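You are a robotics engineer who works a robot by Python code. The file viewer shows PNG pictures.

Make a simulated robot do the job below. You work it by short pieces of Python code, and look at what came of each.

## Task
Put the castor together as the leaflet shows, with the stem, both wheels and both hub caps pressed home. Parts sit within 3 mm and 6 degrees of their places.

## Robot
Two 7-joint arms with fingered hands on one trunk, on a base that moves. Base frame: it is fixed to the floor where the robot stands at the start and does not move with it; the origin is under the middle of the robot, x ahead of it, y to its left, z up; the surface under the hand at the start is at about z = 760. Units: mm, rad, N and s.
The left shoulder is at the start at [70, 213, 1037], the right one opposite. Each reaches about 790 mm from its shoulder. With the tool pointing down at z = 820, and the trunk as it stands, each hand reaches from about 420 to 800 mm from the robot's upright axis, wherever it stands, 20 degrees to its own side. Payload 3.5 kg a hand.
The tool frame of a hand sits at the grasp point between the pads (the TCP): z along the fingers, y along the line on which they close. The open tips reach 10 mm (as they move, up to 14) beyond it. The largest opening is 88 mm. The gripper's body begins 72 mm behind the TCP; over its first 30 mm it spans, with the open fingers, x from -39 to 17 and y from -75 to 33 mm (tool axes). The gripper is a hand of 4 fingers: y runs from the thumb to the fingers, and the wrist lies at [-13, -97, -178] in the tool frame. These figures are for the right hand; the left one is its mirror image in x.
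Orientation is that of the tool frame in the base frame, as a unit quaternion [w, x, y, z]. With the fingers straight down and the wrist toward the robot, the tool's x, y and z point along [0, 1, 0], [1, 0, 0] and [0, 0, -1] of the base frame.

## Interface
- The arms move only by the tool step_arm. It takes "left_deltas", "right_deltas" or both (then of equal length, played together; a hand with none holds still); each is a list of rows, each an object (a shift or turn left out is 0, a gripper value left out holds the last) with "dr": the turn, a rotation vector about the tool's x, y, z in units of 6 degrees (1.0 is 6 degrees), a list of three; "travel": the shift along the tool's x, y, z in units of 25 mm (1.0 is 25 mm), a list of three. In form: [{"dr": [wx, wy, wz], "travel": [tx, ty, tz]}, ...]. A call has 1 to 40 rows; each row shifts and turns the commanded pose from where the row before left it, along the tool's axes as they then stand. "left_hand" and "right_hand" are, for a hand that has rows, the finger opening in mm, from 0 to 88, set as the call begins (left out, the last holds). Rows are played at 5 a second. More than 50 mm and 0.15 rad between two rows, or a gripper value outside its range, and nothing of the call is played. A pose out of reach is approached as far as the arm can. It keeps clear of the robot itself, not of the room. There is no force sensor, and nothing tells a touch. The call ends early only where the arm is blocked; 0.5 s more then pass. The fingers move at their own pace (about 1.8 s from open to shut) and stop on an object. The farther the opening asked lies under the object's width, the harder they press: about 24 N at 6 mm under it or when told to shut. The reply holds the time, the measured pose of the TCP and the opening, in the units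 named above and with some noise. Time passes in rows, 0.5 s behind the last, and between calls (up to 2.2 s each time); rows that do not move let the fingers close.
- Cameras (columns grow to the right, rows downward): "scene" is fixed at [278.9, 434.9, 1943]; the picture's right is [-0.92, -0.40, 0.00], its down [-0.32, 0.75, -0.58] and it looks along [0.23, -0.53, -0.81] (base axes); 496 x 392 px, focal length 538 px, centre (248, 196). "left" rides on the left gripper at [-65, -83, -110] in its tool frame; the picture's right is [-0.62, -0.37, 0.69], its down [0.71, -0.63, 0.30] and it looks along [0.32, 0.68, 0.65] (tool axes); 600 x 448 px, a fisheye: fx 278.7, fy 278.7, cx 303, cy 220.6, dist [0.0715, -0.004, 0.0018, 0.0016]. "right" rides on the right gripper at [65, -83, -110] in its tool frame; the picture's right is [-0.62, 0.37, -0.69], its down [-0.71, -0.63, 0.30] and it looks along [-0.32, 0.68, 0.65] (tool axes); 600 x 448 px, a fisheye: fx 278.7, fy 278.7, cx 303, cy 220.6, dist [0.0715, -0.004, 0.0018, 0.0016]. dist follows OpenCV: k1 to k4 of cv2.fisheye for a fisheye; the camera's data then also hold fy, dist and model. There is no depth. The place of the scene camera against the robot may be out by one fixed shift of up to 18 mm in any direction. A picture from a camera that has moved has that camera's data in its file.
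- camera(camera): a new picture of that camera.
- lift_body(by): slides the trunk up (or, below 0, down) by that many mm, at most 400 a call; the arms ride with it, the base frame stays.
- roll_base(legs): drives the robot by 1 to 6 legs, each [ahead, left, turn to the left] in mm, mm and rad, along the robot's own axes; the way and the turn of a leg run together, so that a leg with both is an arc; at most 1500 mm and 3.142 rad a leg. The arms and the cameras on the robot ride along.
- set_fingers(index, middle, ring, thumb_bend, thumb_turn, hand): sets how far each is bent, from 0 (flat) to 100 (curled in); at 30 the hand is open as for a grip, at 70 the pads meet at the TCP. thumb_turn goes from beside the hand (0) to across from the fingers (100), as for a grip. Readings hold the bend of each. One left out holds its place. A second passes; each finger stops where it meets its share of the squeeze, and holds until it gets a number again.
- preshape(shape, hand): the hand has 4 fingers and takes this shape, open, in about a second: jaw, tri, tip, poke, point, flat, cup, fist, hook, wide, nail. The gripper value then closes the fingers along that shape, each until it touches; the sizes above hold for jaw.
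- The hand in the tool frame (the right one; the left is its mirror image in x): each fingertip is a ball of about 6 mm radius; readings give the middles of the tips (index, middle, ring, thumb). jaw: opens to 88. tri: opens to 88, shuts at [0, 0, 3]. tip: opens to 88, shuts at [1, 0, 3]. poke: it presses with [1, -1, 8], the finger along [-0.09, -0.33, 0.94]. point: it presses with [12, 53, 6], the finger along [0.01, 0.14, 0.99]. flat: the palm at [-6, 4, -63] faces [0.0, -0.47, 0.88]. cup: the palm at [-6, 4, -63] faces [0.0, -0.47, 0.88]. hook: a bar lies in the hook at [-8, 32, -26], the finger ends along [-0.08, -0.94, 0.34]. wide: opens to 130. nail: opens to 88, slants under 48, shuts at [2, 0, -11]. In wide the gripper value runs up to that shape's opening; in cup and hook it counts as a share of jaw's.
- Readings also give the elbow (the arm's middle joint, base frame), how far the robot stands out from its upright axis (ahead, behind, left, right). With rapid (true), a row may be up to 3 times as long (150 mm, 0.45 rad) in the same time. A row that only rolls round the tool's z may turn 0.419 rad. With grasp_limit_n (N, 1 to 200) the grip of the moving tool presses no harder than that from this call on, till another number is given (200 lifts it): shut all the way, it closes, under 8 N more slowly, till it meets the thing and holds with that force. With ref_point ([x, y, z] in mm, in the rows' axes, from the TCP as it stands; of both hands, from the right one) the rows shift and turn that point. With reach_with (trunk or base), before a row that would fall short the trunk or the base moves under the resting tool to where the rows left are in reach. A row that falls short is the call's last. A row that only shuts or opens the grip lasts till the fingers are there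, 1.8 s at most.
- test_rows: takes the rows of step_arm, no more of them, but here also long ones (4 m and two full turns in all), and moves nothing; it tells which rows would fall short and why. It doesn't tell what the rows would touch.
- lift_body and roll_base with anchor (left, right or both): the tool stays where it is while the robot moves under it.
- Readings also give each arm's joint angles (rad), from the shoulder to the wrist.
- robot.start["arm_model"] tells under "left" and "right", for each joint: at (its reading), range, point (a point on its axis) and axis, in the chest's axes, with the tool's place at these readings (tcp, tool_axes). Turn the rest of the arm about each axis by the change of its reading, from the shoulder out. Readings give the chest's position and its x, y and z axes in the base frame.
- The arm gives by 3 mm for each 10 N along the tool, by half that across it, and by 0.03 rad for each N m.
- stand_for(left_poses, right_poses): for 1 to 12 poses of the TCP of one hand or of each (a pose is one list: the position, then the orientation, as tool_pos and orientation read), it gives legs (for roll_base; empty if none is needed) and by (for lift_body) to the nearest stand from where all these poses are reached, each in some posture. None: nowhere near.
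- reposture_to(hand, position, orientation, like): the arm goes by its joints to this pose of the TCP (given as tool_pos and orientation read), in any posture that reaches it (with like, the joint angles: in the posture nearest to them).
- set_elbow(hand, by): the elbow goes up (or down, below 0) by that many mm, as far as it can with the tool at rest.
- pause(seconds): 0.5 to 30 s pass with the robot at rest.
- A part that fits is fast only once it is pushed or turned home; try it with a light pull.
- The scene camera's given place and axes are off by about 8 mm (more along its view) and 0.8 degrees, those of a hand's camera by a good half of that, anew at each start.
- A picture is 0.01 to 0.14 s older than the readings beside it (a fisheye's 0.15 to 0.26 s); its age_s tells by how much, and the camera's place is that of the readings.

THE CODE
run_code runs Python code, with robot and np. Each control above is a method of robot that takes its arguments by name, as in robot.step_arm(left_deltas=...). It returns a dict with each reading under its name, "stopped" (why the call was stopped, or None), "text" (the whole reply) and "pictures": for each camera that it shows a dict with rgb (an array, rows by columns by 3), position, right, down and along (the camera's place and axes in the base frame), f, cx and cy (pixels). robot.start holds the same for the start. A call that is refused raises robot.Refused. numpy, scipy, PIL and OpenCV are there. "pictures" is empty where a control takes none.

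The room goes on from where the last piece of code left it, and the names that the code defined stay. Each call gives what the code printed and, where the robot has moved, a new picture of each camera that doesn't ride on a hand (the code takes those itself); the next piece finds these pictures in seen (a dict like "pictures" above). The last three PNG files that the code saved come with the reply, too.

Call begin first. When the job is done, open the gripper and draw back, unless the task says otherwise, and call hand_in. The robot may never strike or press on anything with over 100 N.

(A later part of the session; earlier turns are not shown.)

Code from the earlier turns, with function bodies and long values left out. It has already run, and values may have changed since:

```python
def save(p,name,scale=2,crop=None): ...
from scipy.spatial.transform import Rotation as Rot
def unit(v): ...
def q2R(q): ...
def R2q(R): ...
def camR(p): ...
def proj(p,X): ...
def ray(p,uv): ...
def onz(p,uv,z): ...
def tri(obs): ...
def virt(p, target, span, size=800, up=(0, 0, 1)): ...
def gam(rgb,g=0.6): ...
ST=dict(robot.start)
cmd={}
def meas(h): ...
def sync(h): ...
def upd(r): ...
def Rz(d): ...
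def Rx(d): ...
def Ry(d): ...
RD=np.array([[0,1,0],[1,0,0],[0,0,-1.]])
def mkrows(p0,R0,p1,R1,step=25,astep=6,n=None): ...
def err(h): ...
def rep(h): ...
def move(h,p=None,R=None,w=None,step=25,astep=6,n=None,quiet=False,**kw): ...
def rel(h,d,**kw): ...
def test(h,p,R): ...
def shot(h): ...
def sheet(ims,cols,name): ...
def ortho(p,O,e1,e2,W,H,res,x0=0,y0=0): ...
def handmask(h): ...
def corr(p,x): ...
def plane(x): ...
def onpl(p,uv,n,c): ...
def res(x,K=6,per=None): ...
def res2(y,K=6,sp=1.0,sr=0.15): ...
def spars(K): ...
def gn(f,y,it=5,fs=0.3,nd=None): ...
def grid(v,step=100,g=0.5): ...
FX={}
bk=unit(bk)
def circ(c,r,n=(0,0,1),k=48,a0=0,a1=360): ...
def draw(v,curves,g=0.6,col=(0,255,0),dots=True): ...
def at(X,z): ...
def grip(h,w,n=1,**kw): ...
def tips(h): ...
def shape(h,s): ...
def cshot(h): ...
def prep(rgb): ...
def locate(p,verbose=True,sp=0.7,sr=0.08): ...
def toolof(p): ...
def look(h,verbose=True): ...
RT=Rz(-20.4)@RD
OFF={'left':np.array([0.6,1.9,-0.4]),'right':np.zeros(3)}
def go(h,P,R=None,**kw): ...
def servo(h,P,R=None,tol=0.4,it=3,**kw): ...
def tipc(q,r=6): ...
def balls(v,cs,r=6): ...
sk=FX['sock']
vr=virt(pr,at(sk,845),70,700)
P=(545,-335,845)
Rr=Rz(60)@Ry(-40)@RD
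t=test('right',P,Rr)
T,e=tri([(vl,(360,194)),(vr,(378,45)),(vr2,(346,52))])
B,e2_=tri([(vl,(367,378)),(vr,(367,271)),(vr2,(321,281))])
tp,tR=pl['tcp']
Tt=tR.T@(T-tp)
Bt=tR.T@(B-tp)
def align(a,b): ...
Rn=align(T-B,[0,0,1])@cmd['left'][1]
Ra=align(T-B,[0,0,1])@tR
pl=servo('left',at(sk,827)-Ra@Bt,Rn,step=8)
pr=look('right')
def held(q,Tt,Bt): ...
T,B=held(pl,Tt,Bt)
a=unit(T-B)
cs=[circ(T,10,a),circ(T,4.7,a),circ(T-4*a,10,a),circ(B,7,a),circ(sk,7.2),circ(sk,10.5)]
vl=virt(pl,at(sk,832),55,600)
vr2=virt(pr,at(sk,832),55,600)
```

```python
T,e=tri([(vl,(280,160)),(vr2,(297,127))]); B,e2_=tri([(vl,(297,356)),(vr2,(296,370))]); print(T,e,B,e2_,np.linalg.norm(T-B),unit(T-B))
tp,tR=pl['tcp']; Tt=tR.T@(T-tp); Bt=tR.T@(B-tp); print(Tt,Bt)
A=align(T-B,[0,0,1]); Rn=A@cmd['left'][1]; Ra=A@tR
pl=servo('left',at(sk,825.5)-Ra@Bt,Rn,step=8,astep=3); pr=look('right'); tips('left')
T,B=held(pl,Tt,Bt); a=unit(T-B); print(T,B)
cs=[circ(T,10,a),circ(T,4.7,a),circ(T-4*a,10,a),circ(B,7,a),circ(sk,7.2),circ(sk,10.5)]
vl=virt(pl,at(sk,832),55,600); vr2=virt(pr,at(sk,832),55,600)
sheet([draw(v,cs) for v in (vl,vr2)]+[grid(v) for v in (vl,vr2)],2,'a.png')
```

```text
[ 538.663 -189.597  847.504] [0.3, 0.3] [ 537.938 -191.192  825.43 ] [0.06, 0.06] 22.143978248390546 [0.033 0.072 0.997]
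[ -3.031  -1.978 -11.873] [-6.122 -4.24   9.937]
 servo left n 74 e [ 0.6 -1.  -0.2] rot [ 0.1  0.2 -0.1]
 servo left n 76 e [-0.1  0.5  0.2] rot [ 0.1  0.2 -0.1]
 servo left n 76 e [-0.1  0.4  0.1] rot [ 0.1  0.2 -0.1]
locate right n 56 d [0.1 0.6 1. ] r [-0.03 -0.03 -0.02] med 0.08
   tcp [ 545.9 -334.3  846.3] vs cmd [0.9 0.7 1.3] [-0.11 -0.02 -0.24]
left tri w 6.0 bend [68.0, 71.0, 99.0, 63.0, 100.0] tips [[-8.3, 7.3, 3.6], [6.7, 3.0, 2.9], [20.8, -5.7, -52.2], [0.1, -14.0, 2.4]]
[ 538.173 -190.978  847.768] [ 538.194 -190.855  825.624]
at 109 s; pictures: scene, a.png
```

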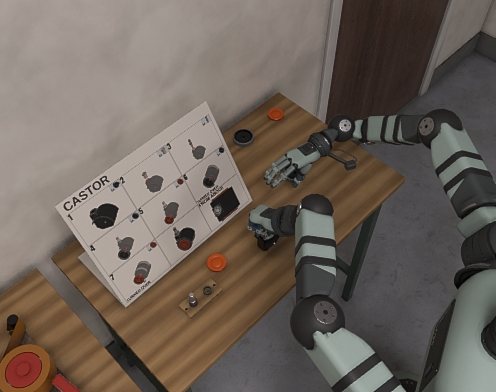

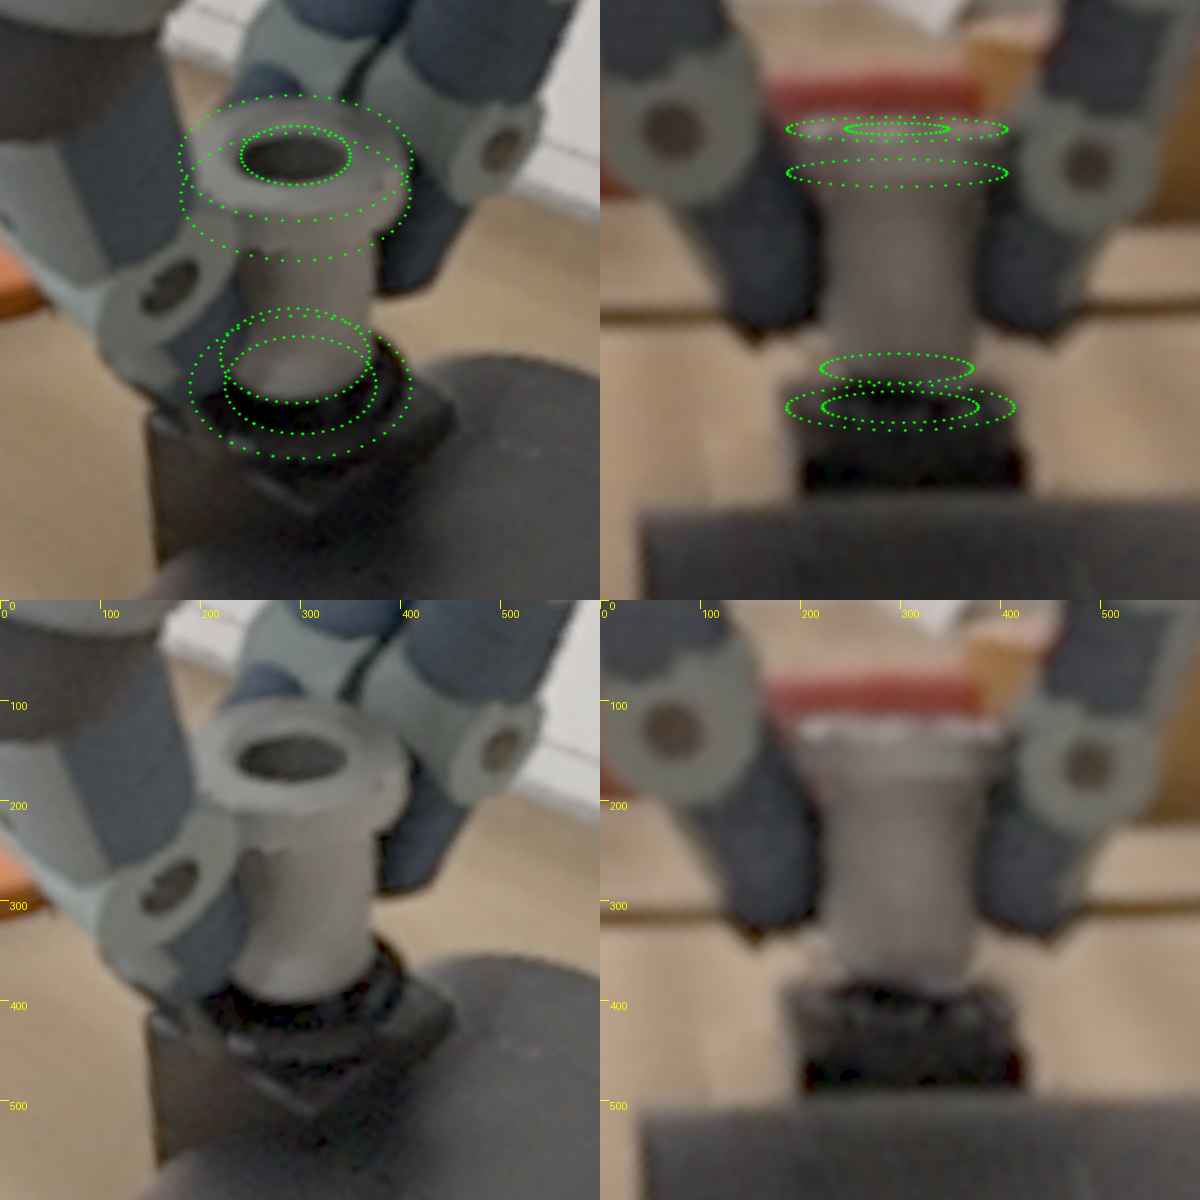

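```python
ims=[]
for d in [(0.1,-0.3,-4),(0,0,-3.5)]:
    rel('left',d,step=2); upd(robot.pause(seconds=0.5))
    pl=look('left'); pr=look('right'); tips('left')
    T,B=held(pl,Tt,Bt); a=unit(T-B); print(T,B)
    cs=[circ(T,10,a),circ(T,4.7,a),circ(sk,10.5)]
    vl=virt(pl,at(sk,828),55,600); vr2=virt(pr,at(sk,828),55,600)
    ims+=[draw(v,cs,0.5) for v in (vl,vr2)]
sheet(ims,2,'a.png')
```

```text
left t 109.9 pos [ 542.6 -187.2  834. ] err [-1.1  2.2  1.8] [ 0.1  0.1 -0.1] w 6.0 stop None
locate left n 76 d [ 2.2 -0.6  1.6] r [-0.02  0.05 -0.01] med 0.05
   tcp [ 542.  -187.4  833.1] vs cmd [-1.8  2.   0.9] [ 0.1   0.14 -0.1 ]
locate right n 54 d [0.1 0.5 1. ] r [-0.03 -0.04 -0.02] med 0.09
   tcp [ 545.9 -334.3  846.3] vs cmd [0.9 0.7 1.3] [-0.11 -0.02 -0.24]
left tri w 6.0 bend [68.0, 71.0, 99.0, 63.0, 100.0] tips [[-8.3, 7.3, 3.6], [6.7, 3.0, 2.9], [20.8, -5.7, -52.2], [0.1, -14.0, 2.4]]
[ 537.356 -190.696  844.132] [ 537.402 -190.582  821.989]
left t 111.3 pos [ 542.2 -187.7  831.6] err [-1.5  1.7  2.9] [ 0. -0.  0.] w 6.8 stop None
locate left n 76 d [-0.6 -0.8  0.7] r [-0.11 -0.08 -0.  ] med 0.03
   tcp [ 542.4 -187.4  831.4] vs cmd [-1.4  2.   2.7] [ 0.06  0.17 -0.08]
locate right n 58 d [0.8 0.3 1.4] r [-0.04  0.01 -0.02] med 0.07
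   tcp [ 545.1 -334.1  846.3] vs cmd [0.1 0.9 1.3] [-0.12 -0.01 -0.26]
left tri w 5.8 bend [68.0, 72.0, 100.0, 64.0, 100.0] tips [[-7.1, 7.4, 2.8], [7.8, 1.3, 1.4], [21.2, -3.5, -53.9], [-0.4, -11.5, 2.1]]
[ 537.754 -190.639  842.405] [ 537.79  -190.54   820.261]
at 112 s; pictures: scene, a.png
```

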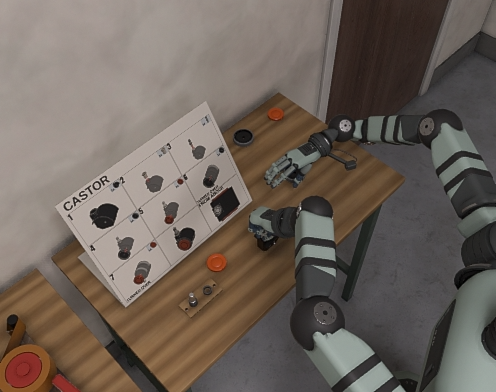

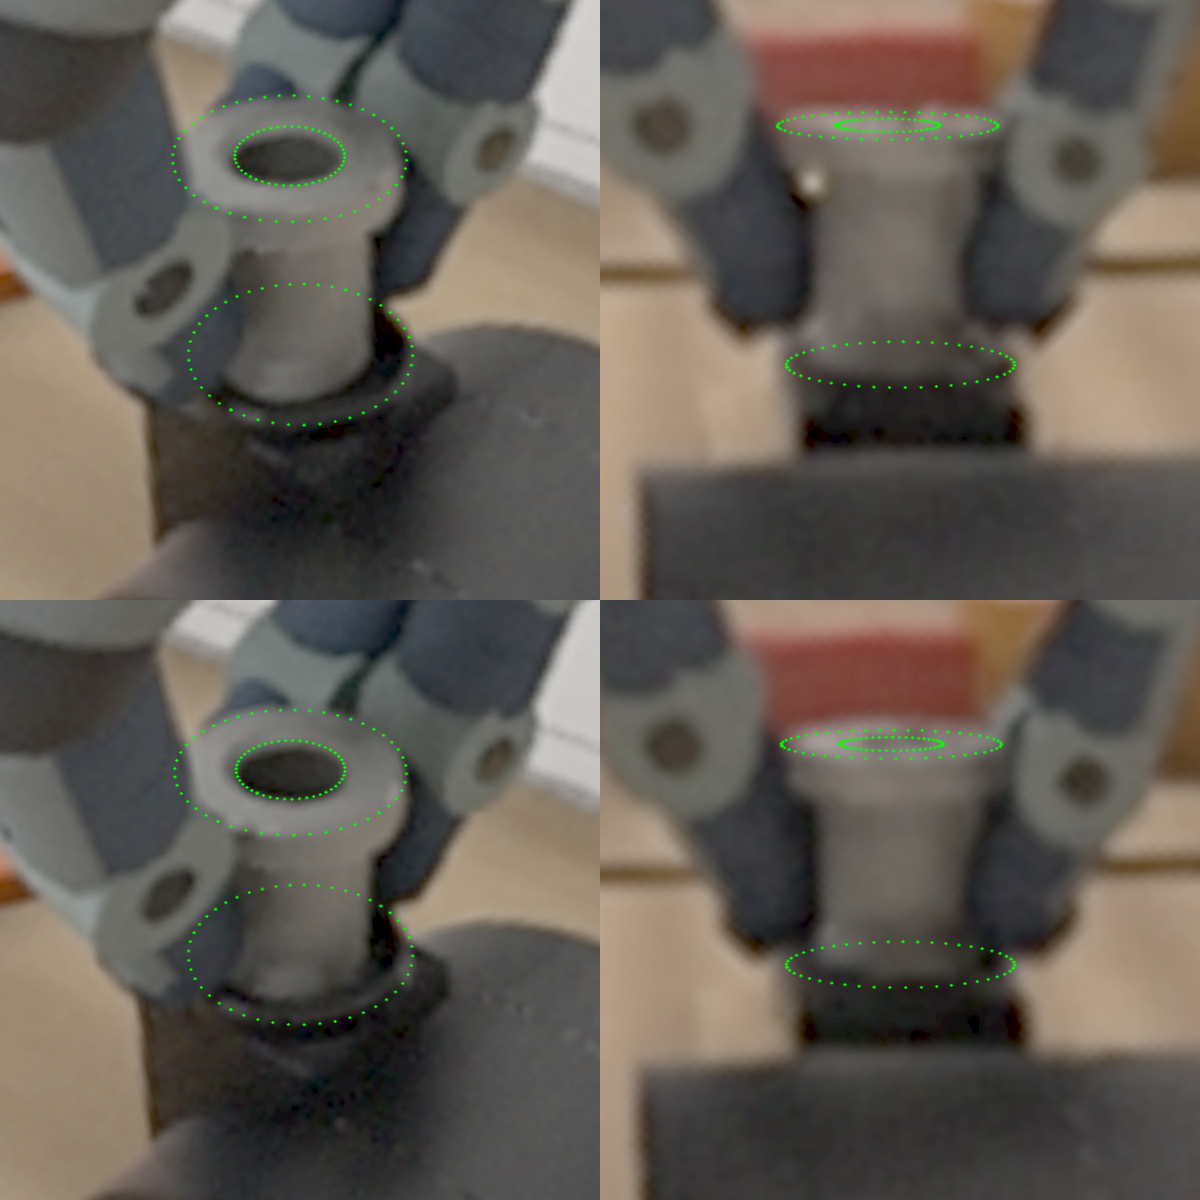

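```python
rel('left',(0.3,-0.3,1.0),step=2)
ims=[]
for w in [16,32]:
    grip('left',w,4); 
    pl=look('left'); pr=look('right'); tips('left')
    vl=virt(pl,at(sk,828),55,600); vr2=virt(pr,at(sk,828),55,600)
    ims+=[draw(v,[circ(sk,10.5)],0.5) for v in (vl,vr2)]
sheet(ims,2,'a.png')
```

```text
left t 112.2 pos [ 542.4 -187.9  831.7] err [-1.6  1.8  2. ] [ 0.1  0.1 -0.1] w 5.1 stop None
locate left n 76 d [ 3.1 -0.7  1. ] r [-0.04  0.06 -0.  ] med 0.04
   tcp [ 542.5 -187.6  830.3] vs cmd [-1.6  2.1  0.6] [ 0.11  0.18 -0.12]
locate right n 60 d [0.6 0.3 1.4] r [-0.04 -0.01 -0.04] med 0.10
   tcp [ 545.3 -334.3  846.3] vs cmd [0.3 0.7 1.3] [-0.11 -0.03 -0.27]
left tri w 16.9 bend [62.0, 64.0, 96.0, 61.0, 100.0] tips [[-8.3, 13.9, 3.7], [6.6, 13.7, 2.7], [21.2, -6.1, -47.4], [0.1, -16.0, 2.3]]
locate left n 76 d [ 3.1 -0.6  1.1] r [-0.04  0.05 -0.01] med 0.04
   tcp [ 542.5 -187.6  830.4] vs cmd [-1.6  2.1  0.7] [ 0.12  0.18 -0.14]
locate right n 58 d [0.6 0.3 1.3] r [-0.05 -0.03 -0.03] med 0.09
   tcp [ 545.4 -334.3  846.2] vs cmd [0.4 0.7 1.2] [-0.12 -0.04 -0.26]
left tri w 32.8 bend [55.0, 56.0, 95.0, 55.0, 100.0] tips [[-8.8, 21.4, 3.8], [7.4, 20.8, 3.5], [20.9, -6.7, -46.9], [0.0, -23.5, 2.5]]
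at 115 s; pictures: scene, a.png
```

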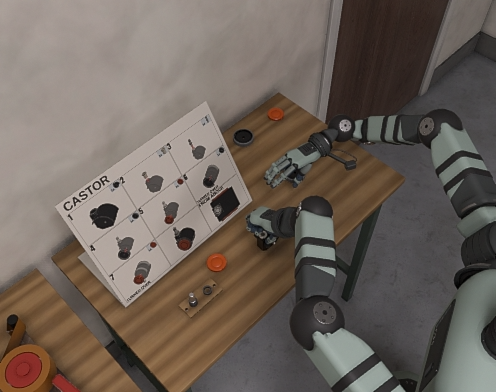

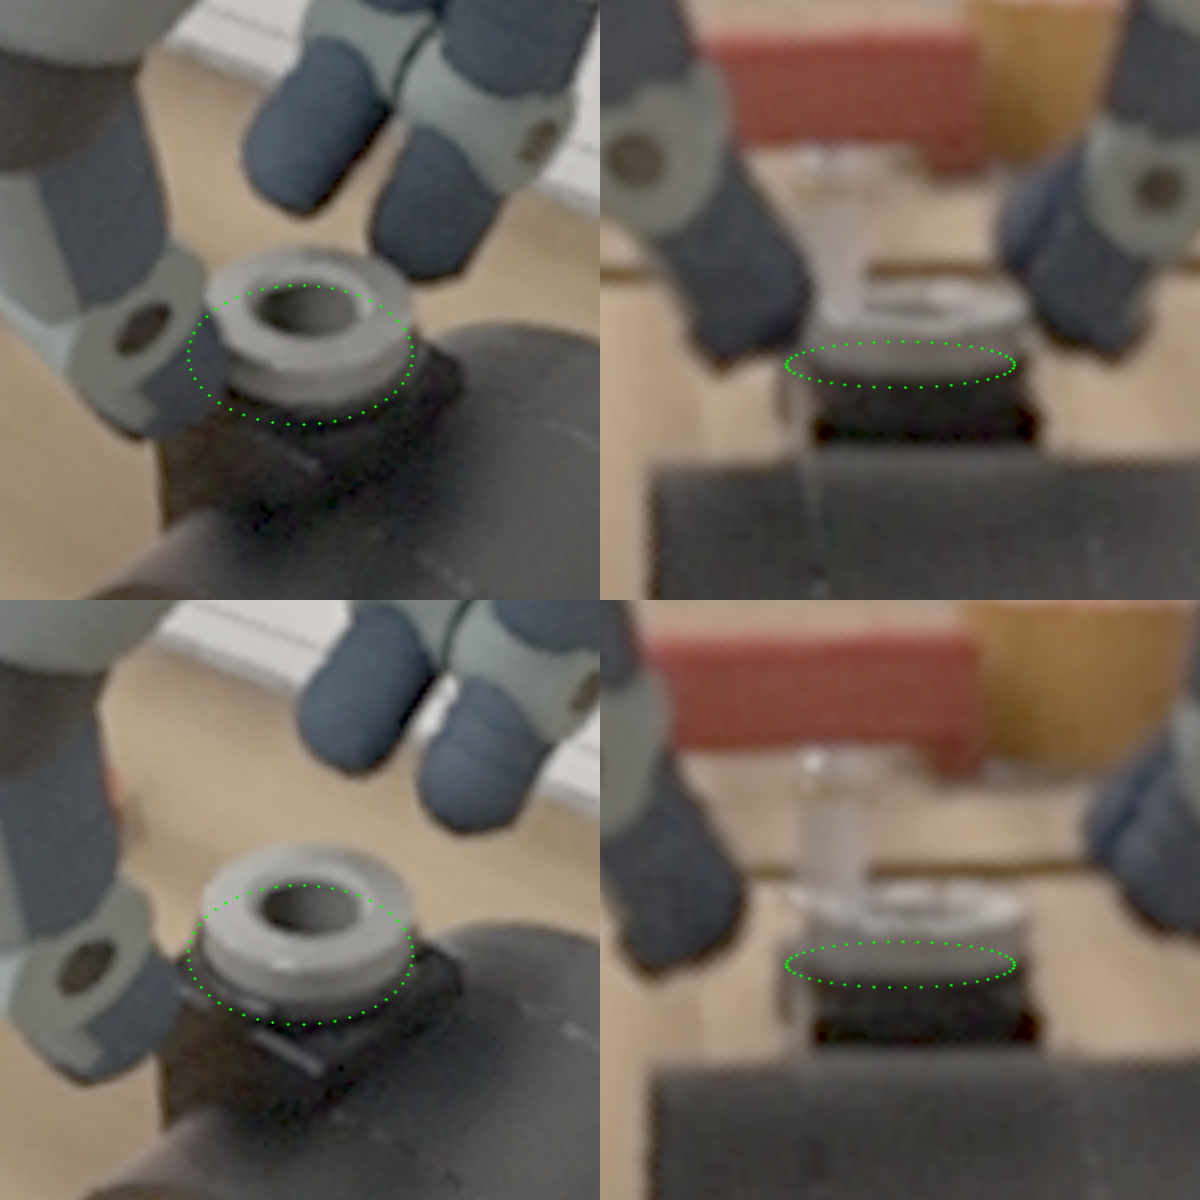

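```python
BT,e=tri([(vl,(309,312)),(vr2,(315,305))]); print(BT,e)
rel('left',(0,0,45),step=10)
s_=FX['stem']
go('left',at(s_,870),RT); grip('left',28,2)
pl=servo('left',at(s_,830)-RT@[0,0.0,0],RT,step=10,it=1)
pl=servo('left',at(s_,804)-RT@[0,0.0,0],RT,step=8,it=3); pr=look('right'); tips('left')
cs=[circ(s_,5.5),circ(at(s_,788.5),8)]
vl=virt(pl,at(s_,798),60,600); vr2=virt(pr,at(s_,798),80,600)
sheet([draw(v,cs+balls(v,tipc(pl))) for v in (vl,vr2)],2,'a.png')
```

```text
[ 538.925 -192.276  827.144] [0.64, 0.64]
left t 116.8 pos [ 541.6 -187.1  875.2] err [-2.4  2.6  0.5] [ 0.1  0.1 -0.1] w 32.8 stop None
left t 119.1 pos [628.6  14.3 869.4] err [ 0.6  3.3 -0.1] [-0.3  0.1 -0.3] w 32.8 stop None
 servo left n 63 e [-0.7  0.8 -0.3] rot [-0.2  0.  -0.2]
 servo left n 60 e [-0.5  0.8  0.6] rot [-0.2  0.  -0.2]
 servo left n 60 e [ 0.9 -0.1  0.7] rot [-0.2 -0.  -0.2]
 servo left n 60 e [ 0.2  0.3 -0.1] rot [-0.2 -0.  -0.2]
locate right n 59 d [0.5 0.2 1.4] r [-0.03 -0.01 -0.05] med 0.08
   tcp [ 545.1 -334.2  846.3] vs cmd [0.1 0.8 1.3] [-0.1  -0.01 -0.28]
left tri w 29.6 bend [58.0, 58.0, 95.0, 56.0, 100.0] tips [[-7.0, 20.1, 2.7], [6.9, 19.5, 2.6], [21.3, -5.8, -45.8], [-0.1, -19.7, 1.7]]
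at 125 s; pictures: scene, a.png
```

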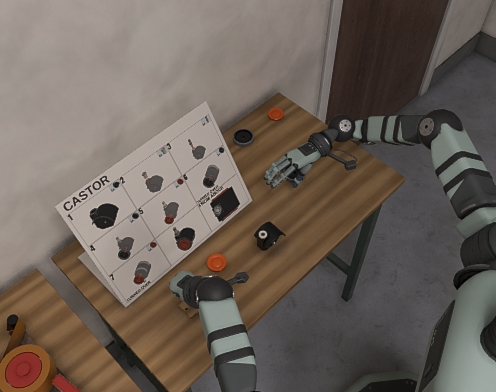

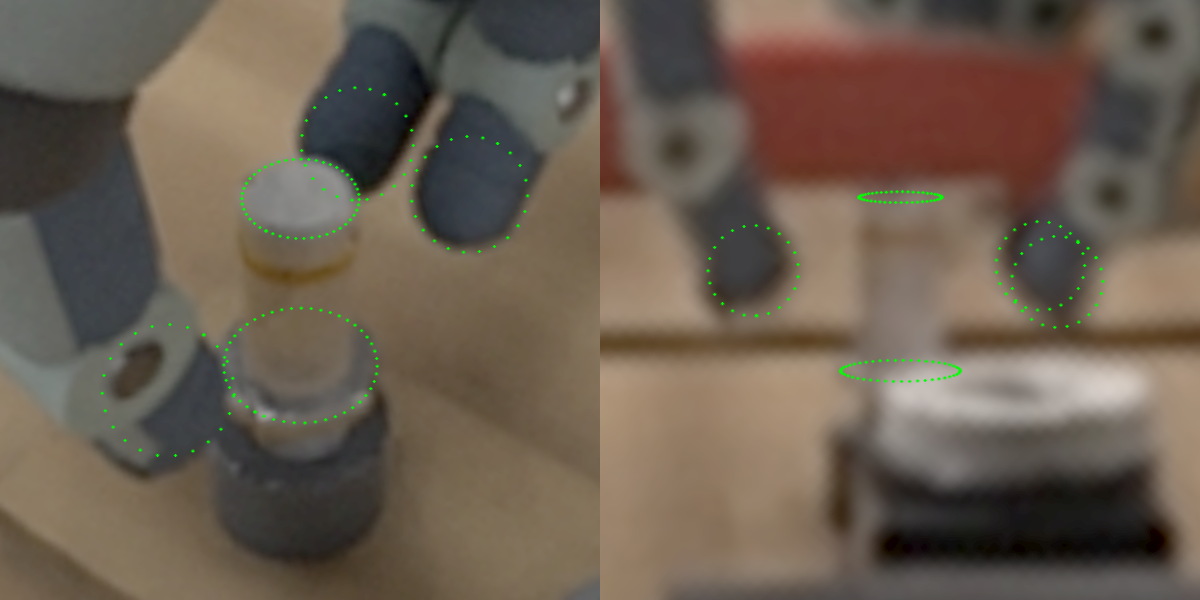

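```python
grip('left',13,4); tips('left')
grip('left',4,4,grasp_limit_n=9); upd(robot.pause(seconds=1)); tips('left')
pl=look('left'); pr=look('right')
vl=virt(pl,at(s_,798),60,600); vr2=virt(pr,at(s_,798),80,600)
ims=[draw(v,cs) for v in (vl,vr2)]
rel('left',(0,0,24),step=5); upd(robot.pause(seconds=1)); tips('left')
pl=look('left'); pr=look('right')
vl=virt(pl,at(s_,812),70,600); vr2=virt(pr,at(s_,812),80,600)
sheet(ims+[grid(v,g=0.7) for v in (vl,vr2)],2,'a.png')
```

```text
left tri w 13.2 bend [64.0, 64.0, 95.0, 64.0, 100.0] tips [[-6.5, 12.3, 3.1], [6.7, 12.3, 2.9], [21.3, -5.6, -47.5], [0.4, -12.9, 3.2]]
left tri w 6.0 bend [67.0, 70.0, 100.0, 68.0, 100.0] tips [[-7.1, 9.0, 3.3], [7.8, 7.3, 2.5], [20.8, -3.7, -55.4], [-0.1, -8.1, 1.7]]
locate left n 60 d [ 0.2 -0.4 -0.1] r [-0.08  0.02  0.01] med 0.04
   tcp [627.5  12.7 803.8] vs cmd [-1.1  3.2  1.1] [-0.2  0.  -0.2]
locate right n 59 d [0.5 0.2 1.4] r [-0.04 -0.   -0.05] med 0.08
   tcp [ 545.2 -334.2  846.3] vs cmd [0.2 0.8 1.3] [-0.11 -0.01 -0.28]
left t 131.2 pos [628.4  12.3 828.1] err [-0.2  2.8  1.4] [-0.3 -0.  -0.3] w 4.5 stop None
left tri w 6.5 bend [68.0, 70.0, 100.0, 67.0, 100.0] tips [[-8.2, 8.6, 2.8], [7.8, 7.1, 2.9], [20.6, -4.0, -52.2], [0.2, -8.1, 0.9]]
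locate left n 63 d [0.3 0.4 1.5] r [-0.06 -0.03  0.03] med 0.04
   tcp [626.6  12.7 827.5] vs cmd [-2.   3.2  0.7] [-0.2  -0.02 -0.17]
locate right n 56 d [0.5 0.2 1.3] r [-0.04 -0.01 -0.05] med 0.10
   tcp [ 545.1 -334.2  846.2] vs cmd [0.1 0.8 1.2] [-0.11 -0.02 -0.28]
at 132 s; pictures: scene, a.png
```

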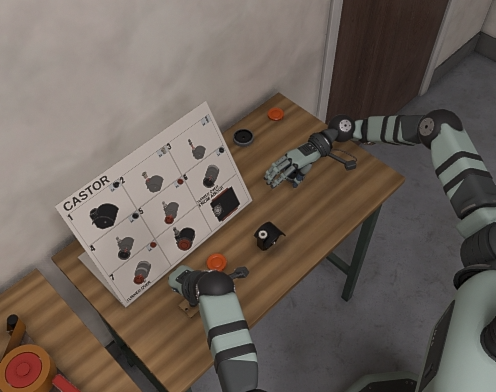

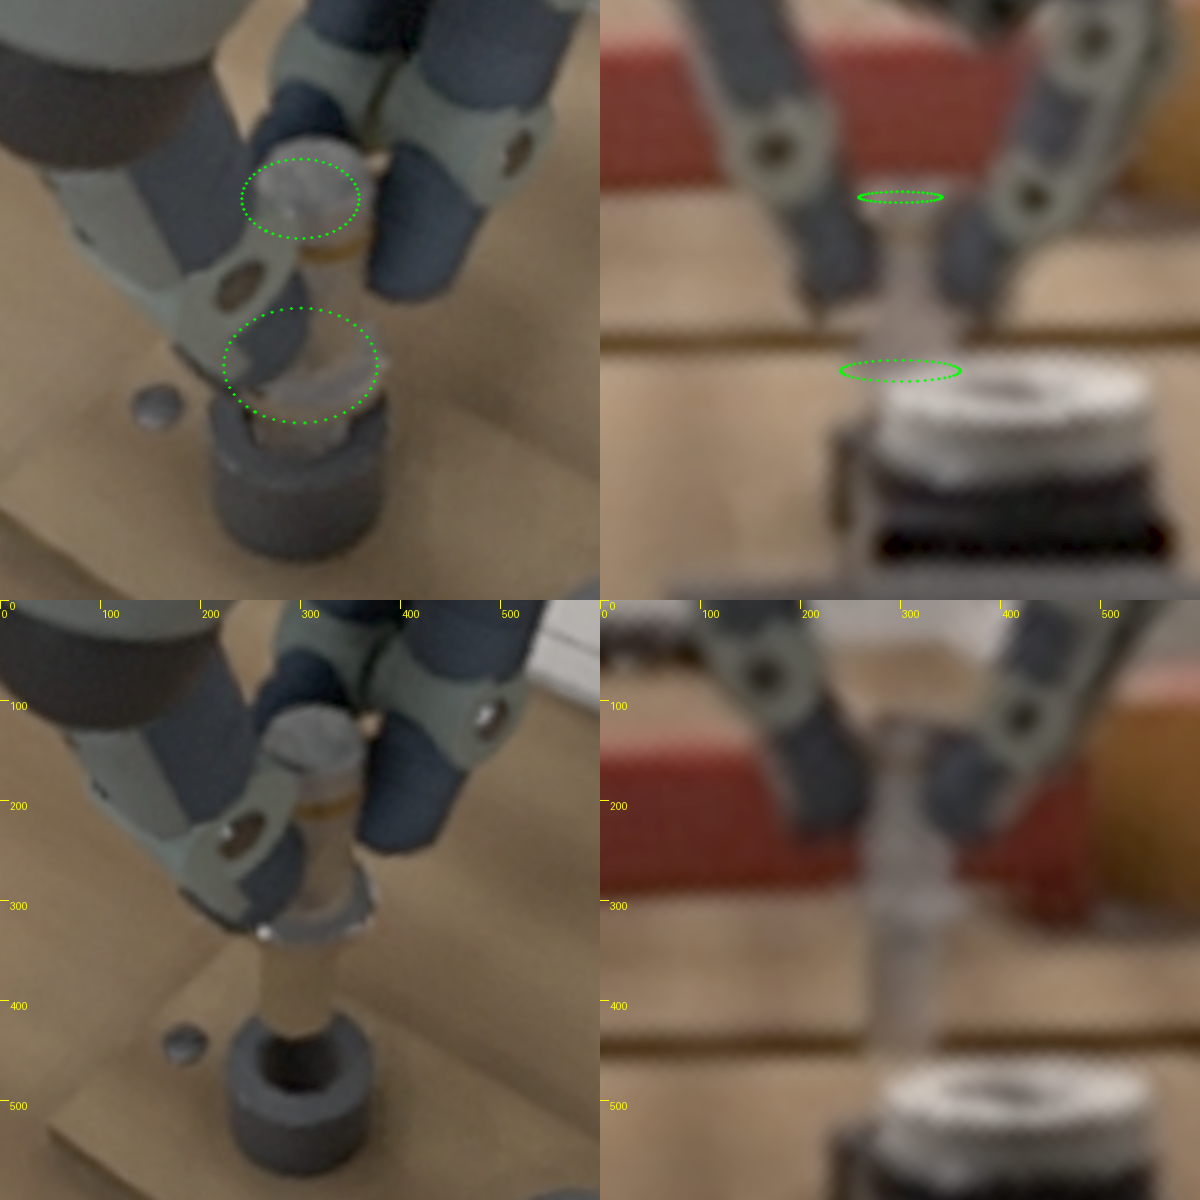

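```python
go('left',at(s_,885),RT,step=12)
go('left',at(BT,885),RT,step=15)
pl=servo('left',at(BT,870),RT,step=8,it=1); pr=look('right'); tips('left')
vl=virt(pl,at(BT,850),70,700); vr2=virt(pr,at(BT,850),70,700)
sheet([grid(v,g=0.6) for v in (vl,vr2)],2,'a.png')
```

```text
left t 133.7 pos [627.4  11.9 885.7] err [-1.2  2.4  2. ] [-0.3 -0.  -0.3] w 4.7 stop None
left t 137.3 pos [ 539.  -192.6  884.8] err [-1.3  2.4  1.1] [-0.3 -0.  -0.1] w 4.8 stop None
 servo left n 76 e [-0.8 -0.8 -0.7] rot [-0.2 -0.  -0.2]
locate right n 60 d [0.6 0.3 1.3] r [-0.05 -0.03 -0.03] med 0.10
   tcp [ 545.3 -334.4  846.1] vs cmd [0.3 0.6 1.1] [-0.11 -0.04 -0.27]
left tri w 4.7 bend [67.0, 69.0, 99.0, 68.0, 100.0] tips [[-7.1, 8.6, 2.8], [8.9, 7.7, 3.3], [21.9, -5.6, -51.7], [-0.2, -9.3, 2.0]]
at 139 s; pictures: scene, a.png
```

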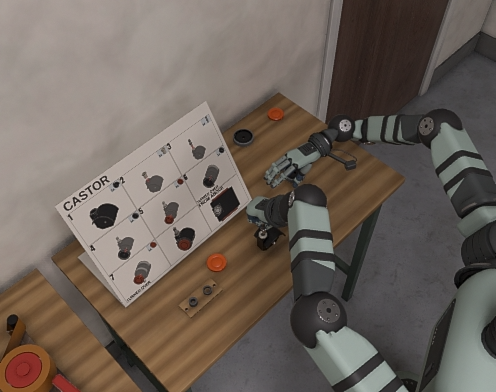

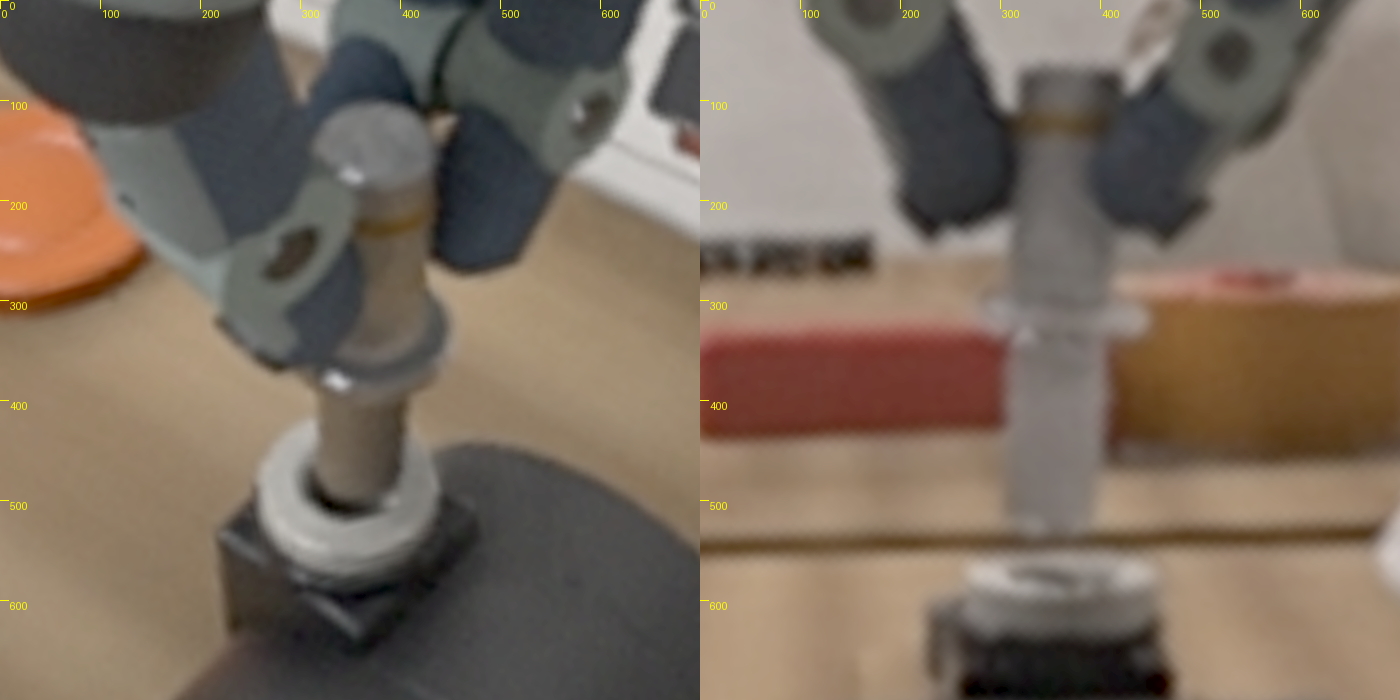

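```python
T,e=tri([(vl,(372,143)),(vr2,(371,70))]); B,e2_=tri([(vl,(360,468)),(vr2,(353,533))]); C,e3=tri([(vl,(370,345)),(vr2,(364,318))]); BT,e4=tri([(vl,(349,485)),(vr2,(358,574))])
print(T,e,B,e2_,C,e3,BT,e4,np.linalg.norm(T-B),unit(T-B))
tp,tR=pl['tcp']; Tt=tR.T@(T-tp); Bt=tR.T@(B-tp); print(Tt,Bt)
A=align(T-B,[0,0,1]); Rn=A@cmd['left'][1]; Ra=A@tR
pl=servo('left',BT+[0,0,2.5]-Ra@Bt,Rn,step=8,astep=3); pr=look('right'); tips('left')
T,B=held(pl,Tt,Bt); a=unit(T-B); print(T,B)
cs=[circ(T,5.5,a),circ(B+21*a,8.3,a),circ(B,4.5,a),circ(BT,4.7),circ(BT,10)]
vl=virt(pl,at(BT,848),60,700); vr2=virt(pr,at(BT,848),60,700)
sheet([draw(v,cs) for v in (vl,vr2)],2,'a.png')
```

```text
[ 539.992 -194.167  877.617] [0.34, 0.34] [ 538.505 -193.587  831.666] [0.1, 0.1] [ 538.493 -194.875  853.018] [0.72, 0.72] [ 539.547 -192.165  827.054] [0.35, 0.35] 45.97801371428187 [ 0.032 -0.013  0.999]
[-0.385  2.089 -8.268] [-0.216  0.424 37.68 ]
 servo left n 79 e [ 0.2  0.5 -0.1] rot [ 0.1 -0.  -0.2]
 servo left n 79 e [-0.2  0.9  0.1] rot [-0.1 -0.1 -0.1]
 servo left n 79 e [-0.1 -0.4  0.5] rot [-0.1 -0.  -0.2]
locate right n 60 d [0.6 0.3 1.3] r [-0.04 -0.03 -0.04] med 0.10
   tcp [ 545.4 -334.3  846.2] vs cmd [0.4 0.7 1.2] [-0.12 -0.04 -0.27]
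left tri w 4.7 bend [67.0, 69.0, 99.0, 68.0, 100.0] tips [[-7.1, 8.6, 2.8], [8.9, 7.7, 3.3], [21.9, -5.6, -51.7], [-0.2, -9.3, 2.0]]
[ 539.473 -192.609  875.999] [ 539.492 -192.558  830.021]
at 142 s; pictures: scene, a.png
```

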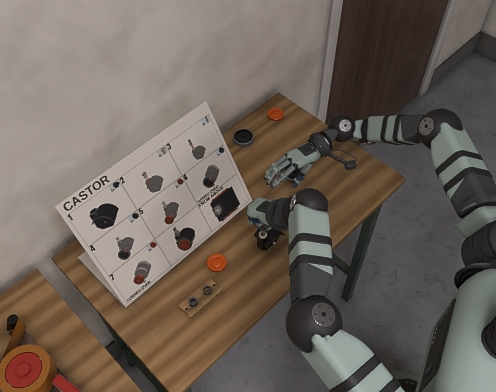

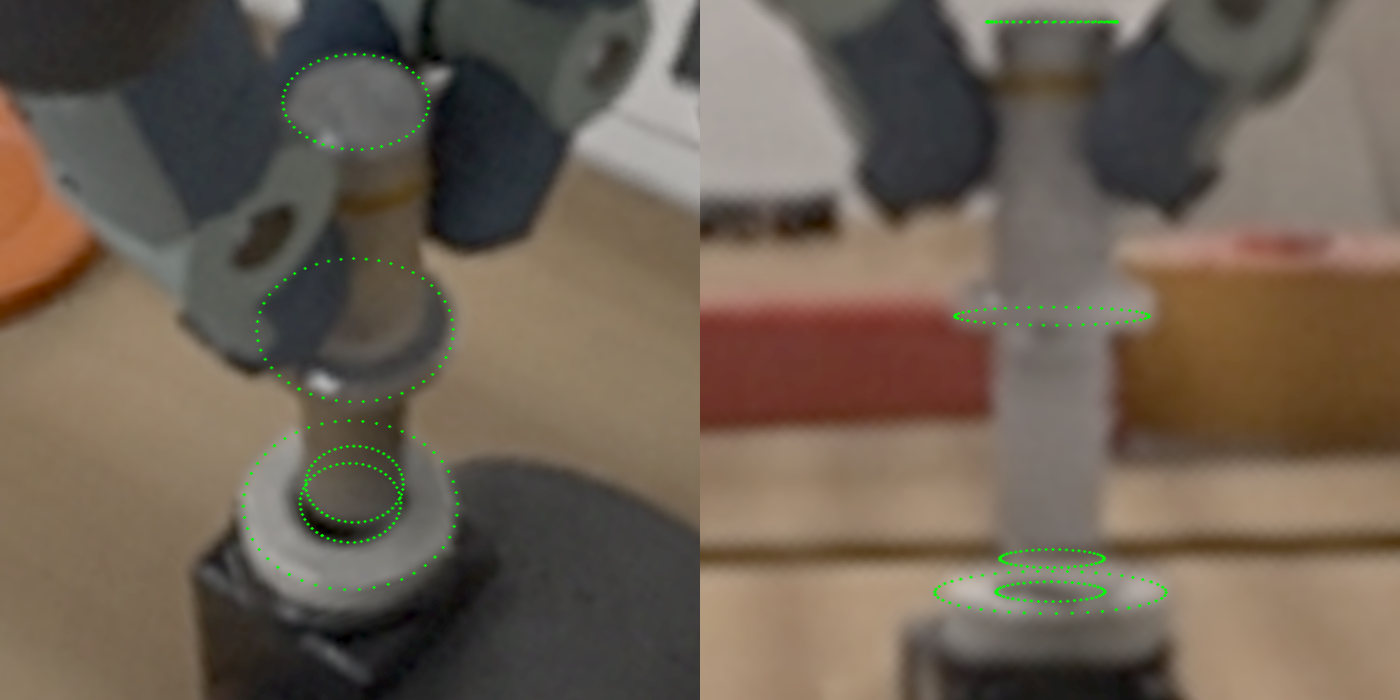

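```python
ims=[]
for d in [(0.2,0.3,-6),(0,0,-7),(0,0,-6)]:
    rel('left',d,step=2); upd(robot.pause(seconds=0.5))
    pl=look('left'); pr=look('right',False); tips('left')
    T,B=held(pl,Tt,Bt); a=unit(T-B); print(T,B)
    cs=[circ(T,5.5,a),circ(B+21*a,8.3,a),circ(BT,10)]
    vl=virt(pl,at(BT,842),70,500); vr2=virt(pr,at(BT,842),70,500)
    ims+=[np.vstack([draw(v,cs,0.6) for v in (vl,vr2)])]
    if pl['tcp'][0][2]-cmd['left'][0][2]-OFF['left'][2]>2.5: break
sheet(ims,3,'a.png')
```

```text
left t 142.9 pos [ 539.2 -191.1  860.7] err [-1.   3.   0.1] [-0.1 -0.1 -0.2] w 4.7 stop None
locate left n 76 d [ 1.  -0.9  0.8] r [-0.03 -0.02 -0.04] med 0.03
   tcp [ 538.9 -191.6  861.4] vs cmd [-1.3  2.5  0.8] [-0.13 -0.03 -0.16]
left tri w 4.7 bend [67.0, 69.0, 99.0, 68.0, 100.0] tips [[-7.1, 8.6, 2.8], [8.9, 7.7, 3.3], [21.9, -5.6, -51.7], [-0.2, -9.3, 2.0]]
[ 540.468 -192.548  869.747] [ 540.474 -192.497  823.769]
left t 144.4 pos [ 538.2 -192.   855.8] err [-2.   2.1  2.2] [-0.1  0.  -0.1] w 4.7 stop None
locate left n 79 d [ 1.5 -0.5  0.4] r [-0.05  0.01  0.02] med 0.03
   tcp [ 538.1 -191.9  854.9] vs cmd [-2.1  2.1  1.3] [-0.14 -0.04 -0.16]
left tri w 4.7 bend [67.0, 69.0, 99.0, 68.0, 100.0] tips [[-7.1, 8.6, 2.8], [8.9, 7.7, 3.3], [21.9, -5.6, -51.7], [-0.2, -9.3, 2.0]]
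[ 539.684 -192.883  863.244] [ 539.705 -192.835  817.266]
left t 145.9 pos [ 538.9 -189.9  848.4] err [-1.3  4.2  0.8] [-0.1 -0.1 -0.2] w 4.7 stop None
locate left n 80 d [-0.1 -0.4  0.7] r [-0.1   0.01 -0.06] med 0.03
   tcp [ 539.1 -191.3  848.6] vs cmd [-1.1  2.8  1. ] [-0.15 -0.04 -0.11]
left tri w 4.7 bend [67.0, 69.0, 99.0, 68.0, 100.0] tips [[-7.1, 8.6, 2.8], [8.9, 7.7, 3.3], [21.9, -5.6, -51.7], [-0.2, -9.3, 2.0]]
[ 540.684 -192.244  856.957] [ 540.704 -192.202  810.979]
at 146 s; pictures: scene, a.png
```

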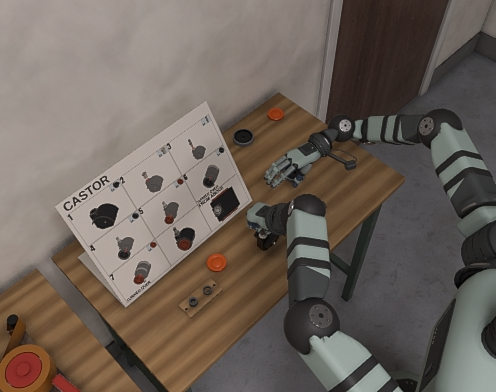

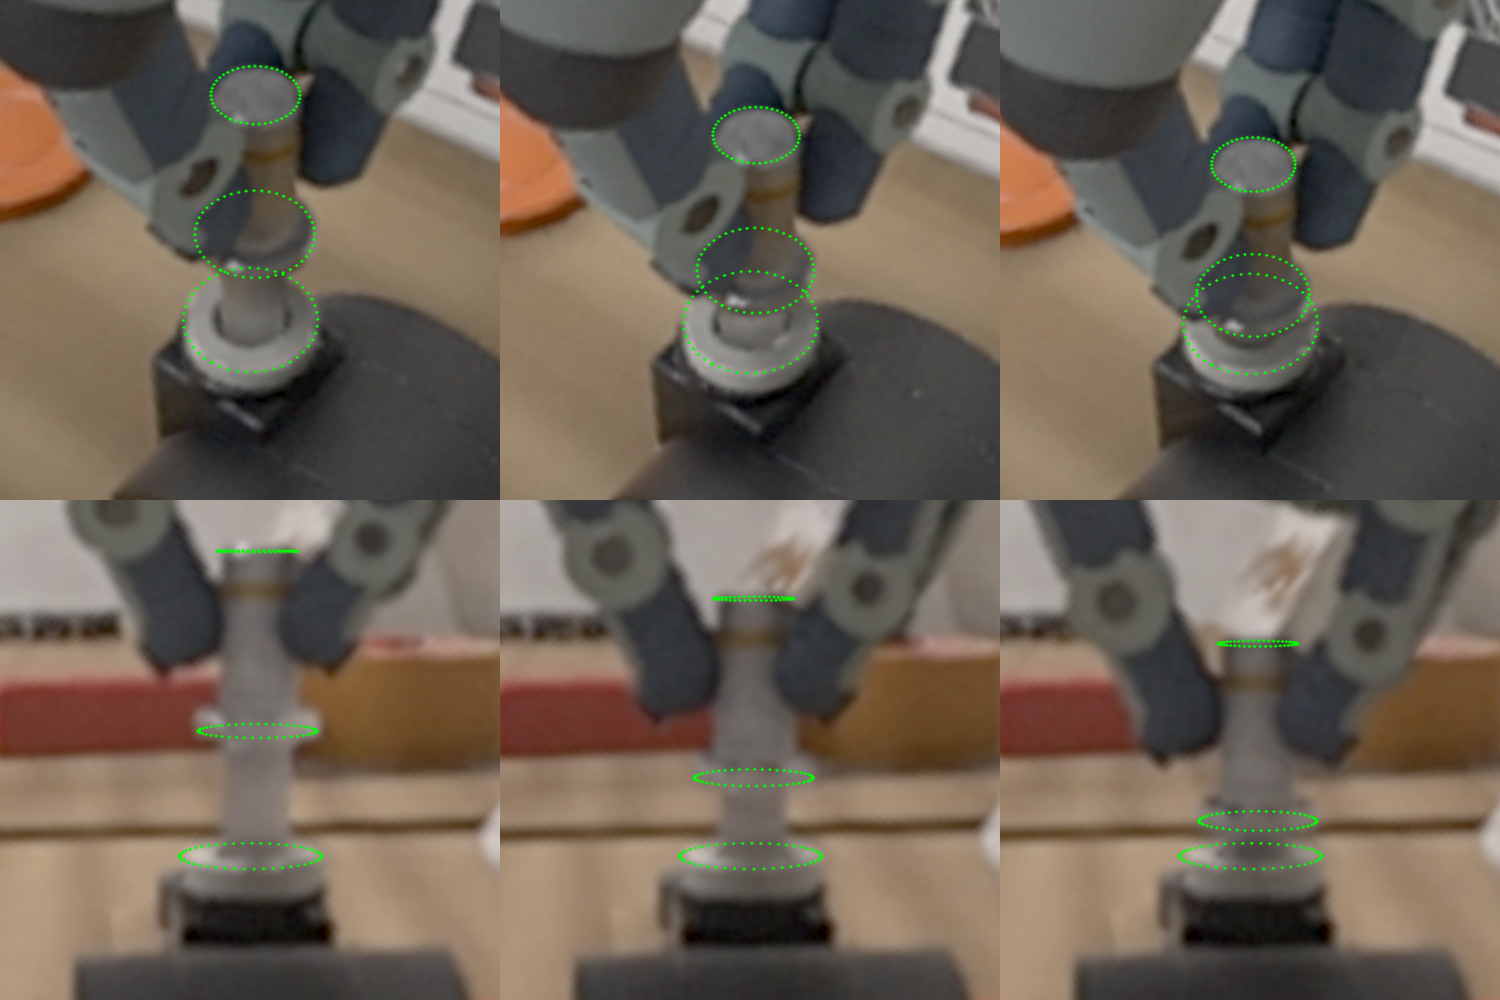

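```python
ims=[]
def two(c,span,size=500,cs=(),g=0.6):
    global pl,pr,vl,vr2
    pl=look('left'); pr=look('right',False)
    vl=virt(pl,c,span,size); vr2=virt(pr,c,span,size)
    return np.vstack([draw(v,cs,g) for v in (vl,vr2)])
rel('left',(-0.7,0,-3),step=1.5); upd(robot.pause(seconds=0.5)); tips('left')
ims.append(two(at(BT,835),60,600,[circ(BT,10)]))
grip('left',26,4); rel('left',(0,0,30),step=10); upd(robot.pause(seconds=0.5))
ims.append(two(at(BT,835),60,600,[circ(BT,10)]))
sheet(ims,2,'a.png')
```

```text
left t 147.2 pos [ 538.3 -191.   846.3] err [-1.2  3.1  1.7] [-0.  -0.1 -0.2] w 4.7 stop None
left tri w 4.7 bend [67.0, 69.0, 99.0, 68.0, 100.0] tips [[-7.1, 8.6, 2.8], [8.9, 7.7, 3.3], [21.9, -5.6, -51.7], [-0.2, -9.3, 2.0]]
locate left n 80 d [-0.2 -0.8  0.5] r [-0.05 -0.06 -0.04] med 0.02
   tcp [ 538.  -191.3  845.5] vs cmd [-1.5  2.8  0.9] [-0.13 -0.02 -0.16]
left t 150.9 pos [ 536.7 -191.1  874.9] err [-2.8  3.   0.3] [-0.1 -0.1 -0.1] w 23.3 stop None
locate left n 76 d [ 0.7 -1.1  0.7] r [ 0.02  0.01 -0.02] med 0.04
   tcp [ 537.2 -191.4  875.5] vs cmd [-2.3  2.7  0.9] [-0.15 -0.05 -0.17]
at 151 s; pictures: scene, a.png
```

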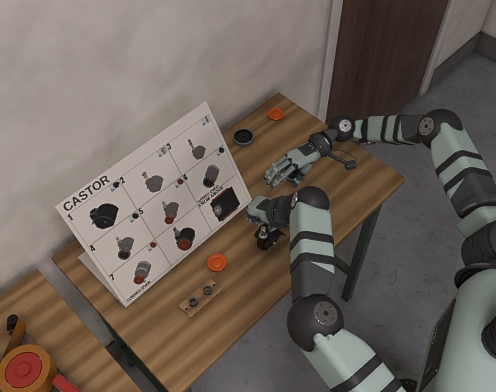

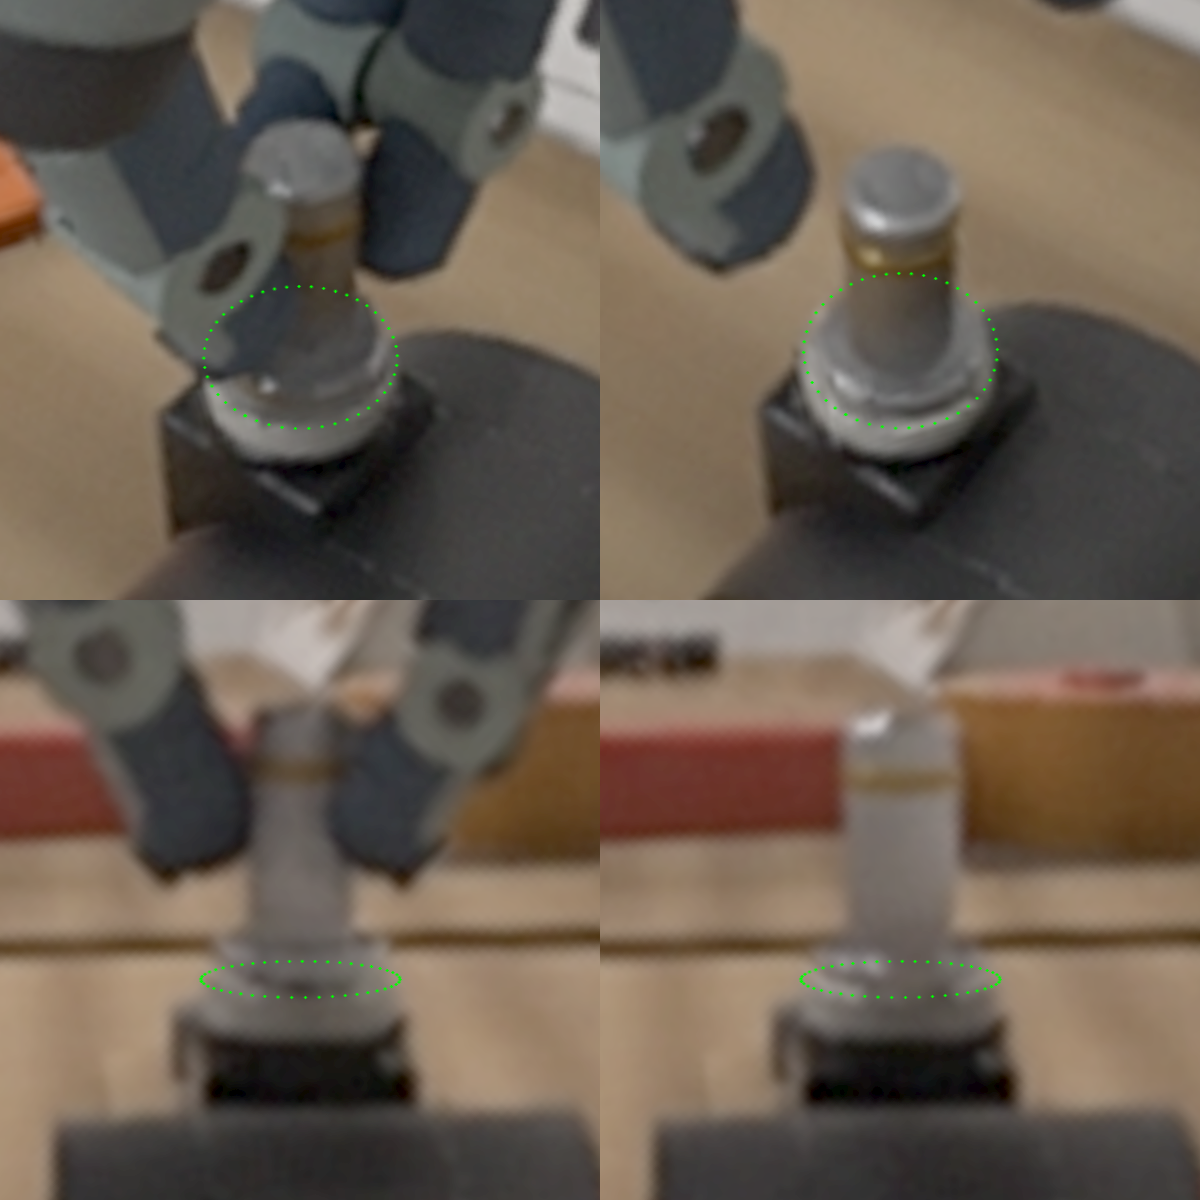

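```python
STp,e=tri([(vl,(302,187)),(vr2,(301,112))]); print(STp,e)
vr_before=vr2
rel('left',(0,0,25),step=12); shape('left','poke'); tips('left')
tl=[]
RP=Rz(-20.4)@Ry(-17)@RD
for i in range(3):
    move('left',cmd['left'][0]+[0,0,-3],RP); tl.append(ST['left_fingertips'][0])
print(tl)
TIP=np.array([-1.5,1.0,3.0])
tgt=STp+1.5*bk
pl=servo('left',tgt+[0,0,6+5]-RP@TIP,RP,step=8); tips('left')
im=two(STp,70,600,[circ(STp,5.5)]); c=pl['tcp'][0]+pl['tcp'][1]@TIP
sheet([draw(v,[circ(STp,5.5)]+balls(v,[c])) for v in (vl,vr2)],2,'a.png')
```

```text
[ 538.82  -192.838  853.577] [0.54, 0.54]
left t 152.4 pos [ 538.1 -190.4  898.4] err [-1.4  3.7 -1.2] [-0.1 -0.1 -0.2] w 23.3 stop None
left poke w 0.0 bend [68.0, 91.0, 93.0, 100.0, 92.0] tips [[-2.3, 4.1, 4.0], [6.9, -2.9, -37.2], [20.9, -6.3, -43.8], [-9.8, 1.0, -30.9]]
left t 155.0 pos [ 536.7 -188.9  897. ] err [-2.8  5.2  0.4] [ 0.   0.  -0.2] w 0.0 stop None
left t 155.5 pos [ 537.9 -190.8  894.2] err [-1.6  3.3  0.6] [ 0.1  0.2 -0.2] w 0.0 stop None
left t 156.1 pos [ 536.6 -190.9  892. ] err [-2.9  3.2  1.4] [ 0.1  0.2 -0.2] w 0.0 stop None
[[-1.7, 0.7, 2.4], [-1.7, 0.7, 2.4], [-1.7, 0.7, 2.4]]
 servo left n 71 e [-0.6 -0.1  0.5] rot [ 0.1  0.2 -0.2]
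 servo left n 71 e [ 0.1 -0.2 -0.4] rot [ 0.1  0.2 -0.3]
left poke w 0.0 bend [71.0, 93.0, 95.0, 100.0, 100.0] tips [[-1.7, 0.7, 2.4], [8.3, -2.6, -39.6], [21.0, -6.8, -47.0], [-6.0, -3.1, -34.4]]
locate left n 71 d [ 0.9 -0.8  1. ] r [ 0.02 -0.05 -0.01] med 0.03
   tcp [ 537.2 -192.4  866.8] vs cmd [-2.5  2.6  1.1] [ 0.06  0.24 -0.26]
at 159 s; pictures: scene, a.png
```

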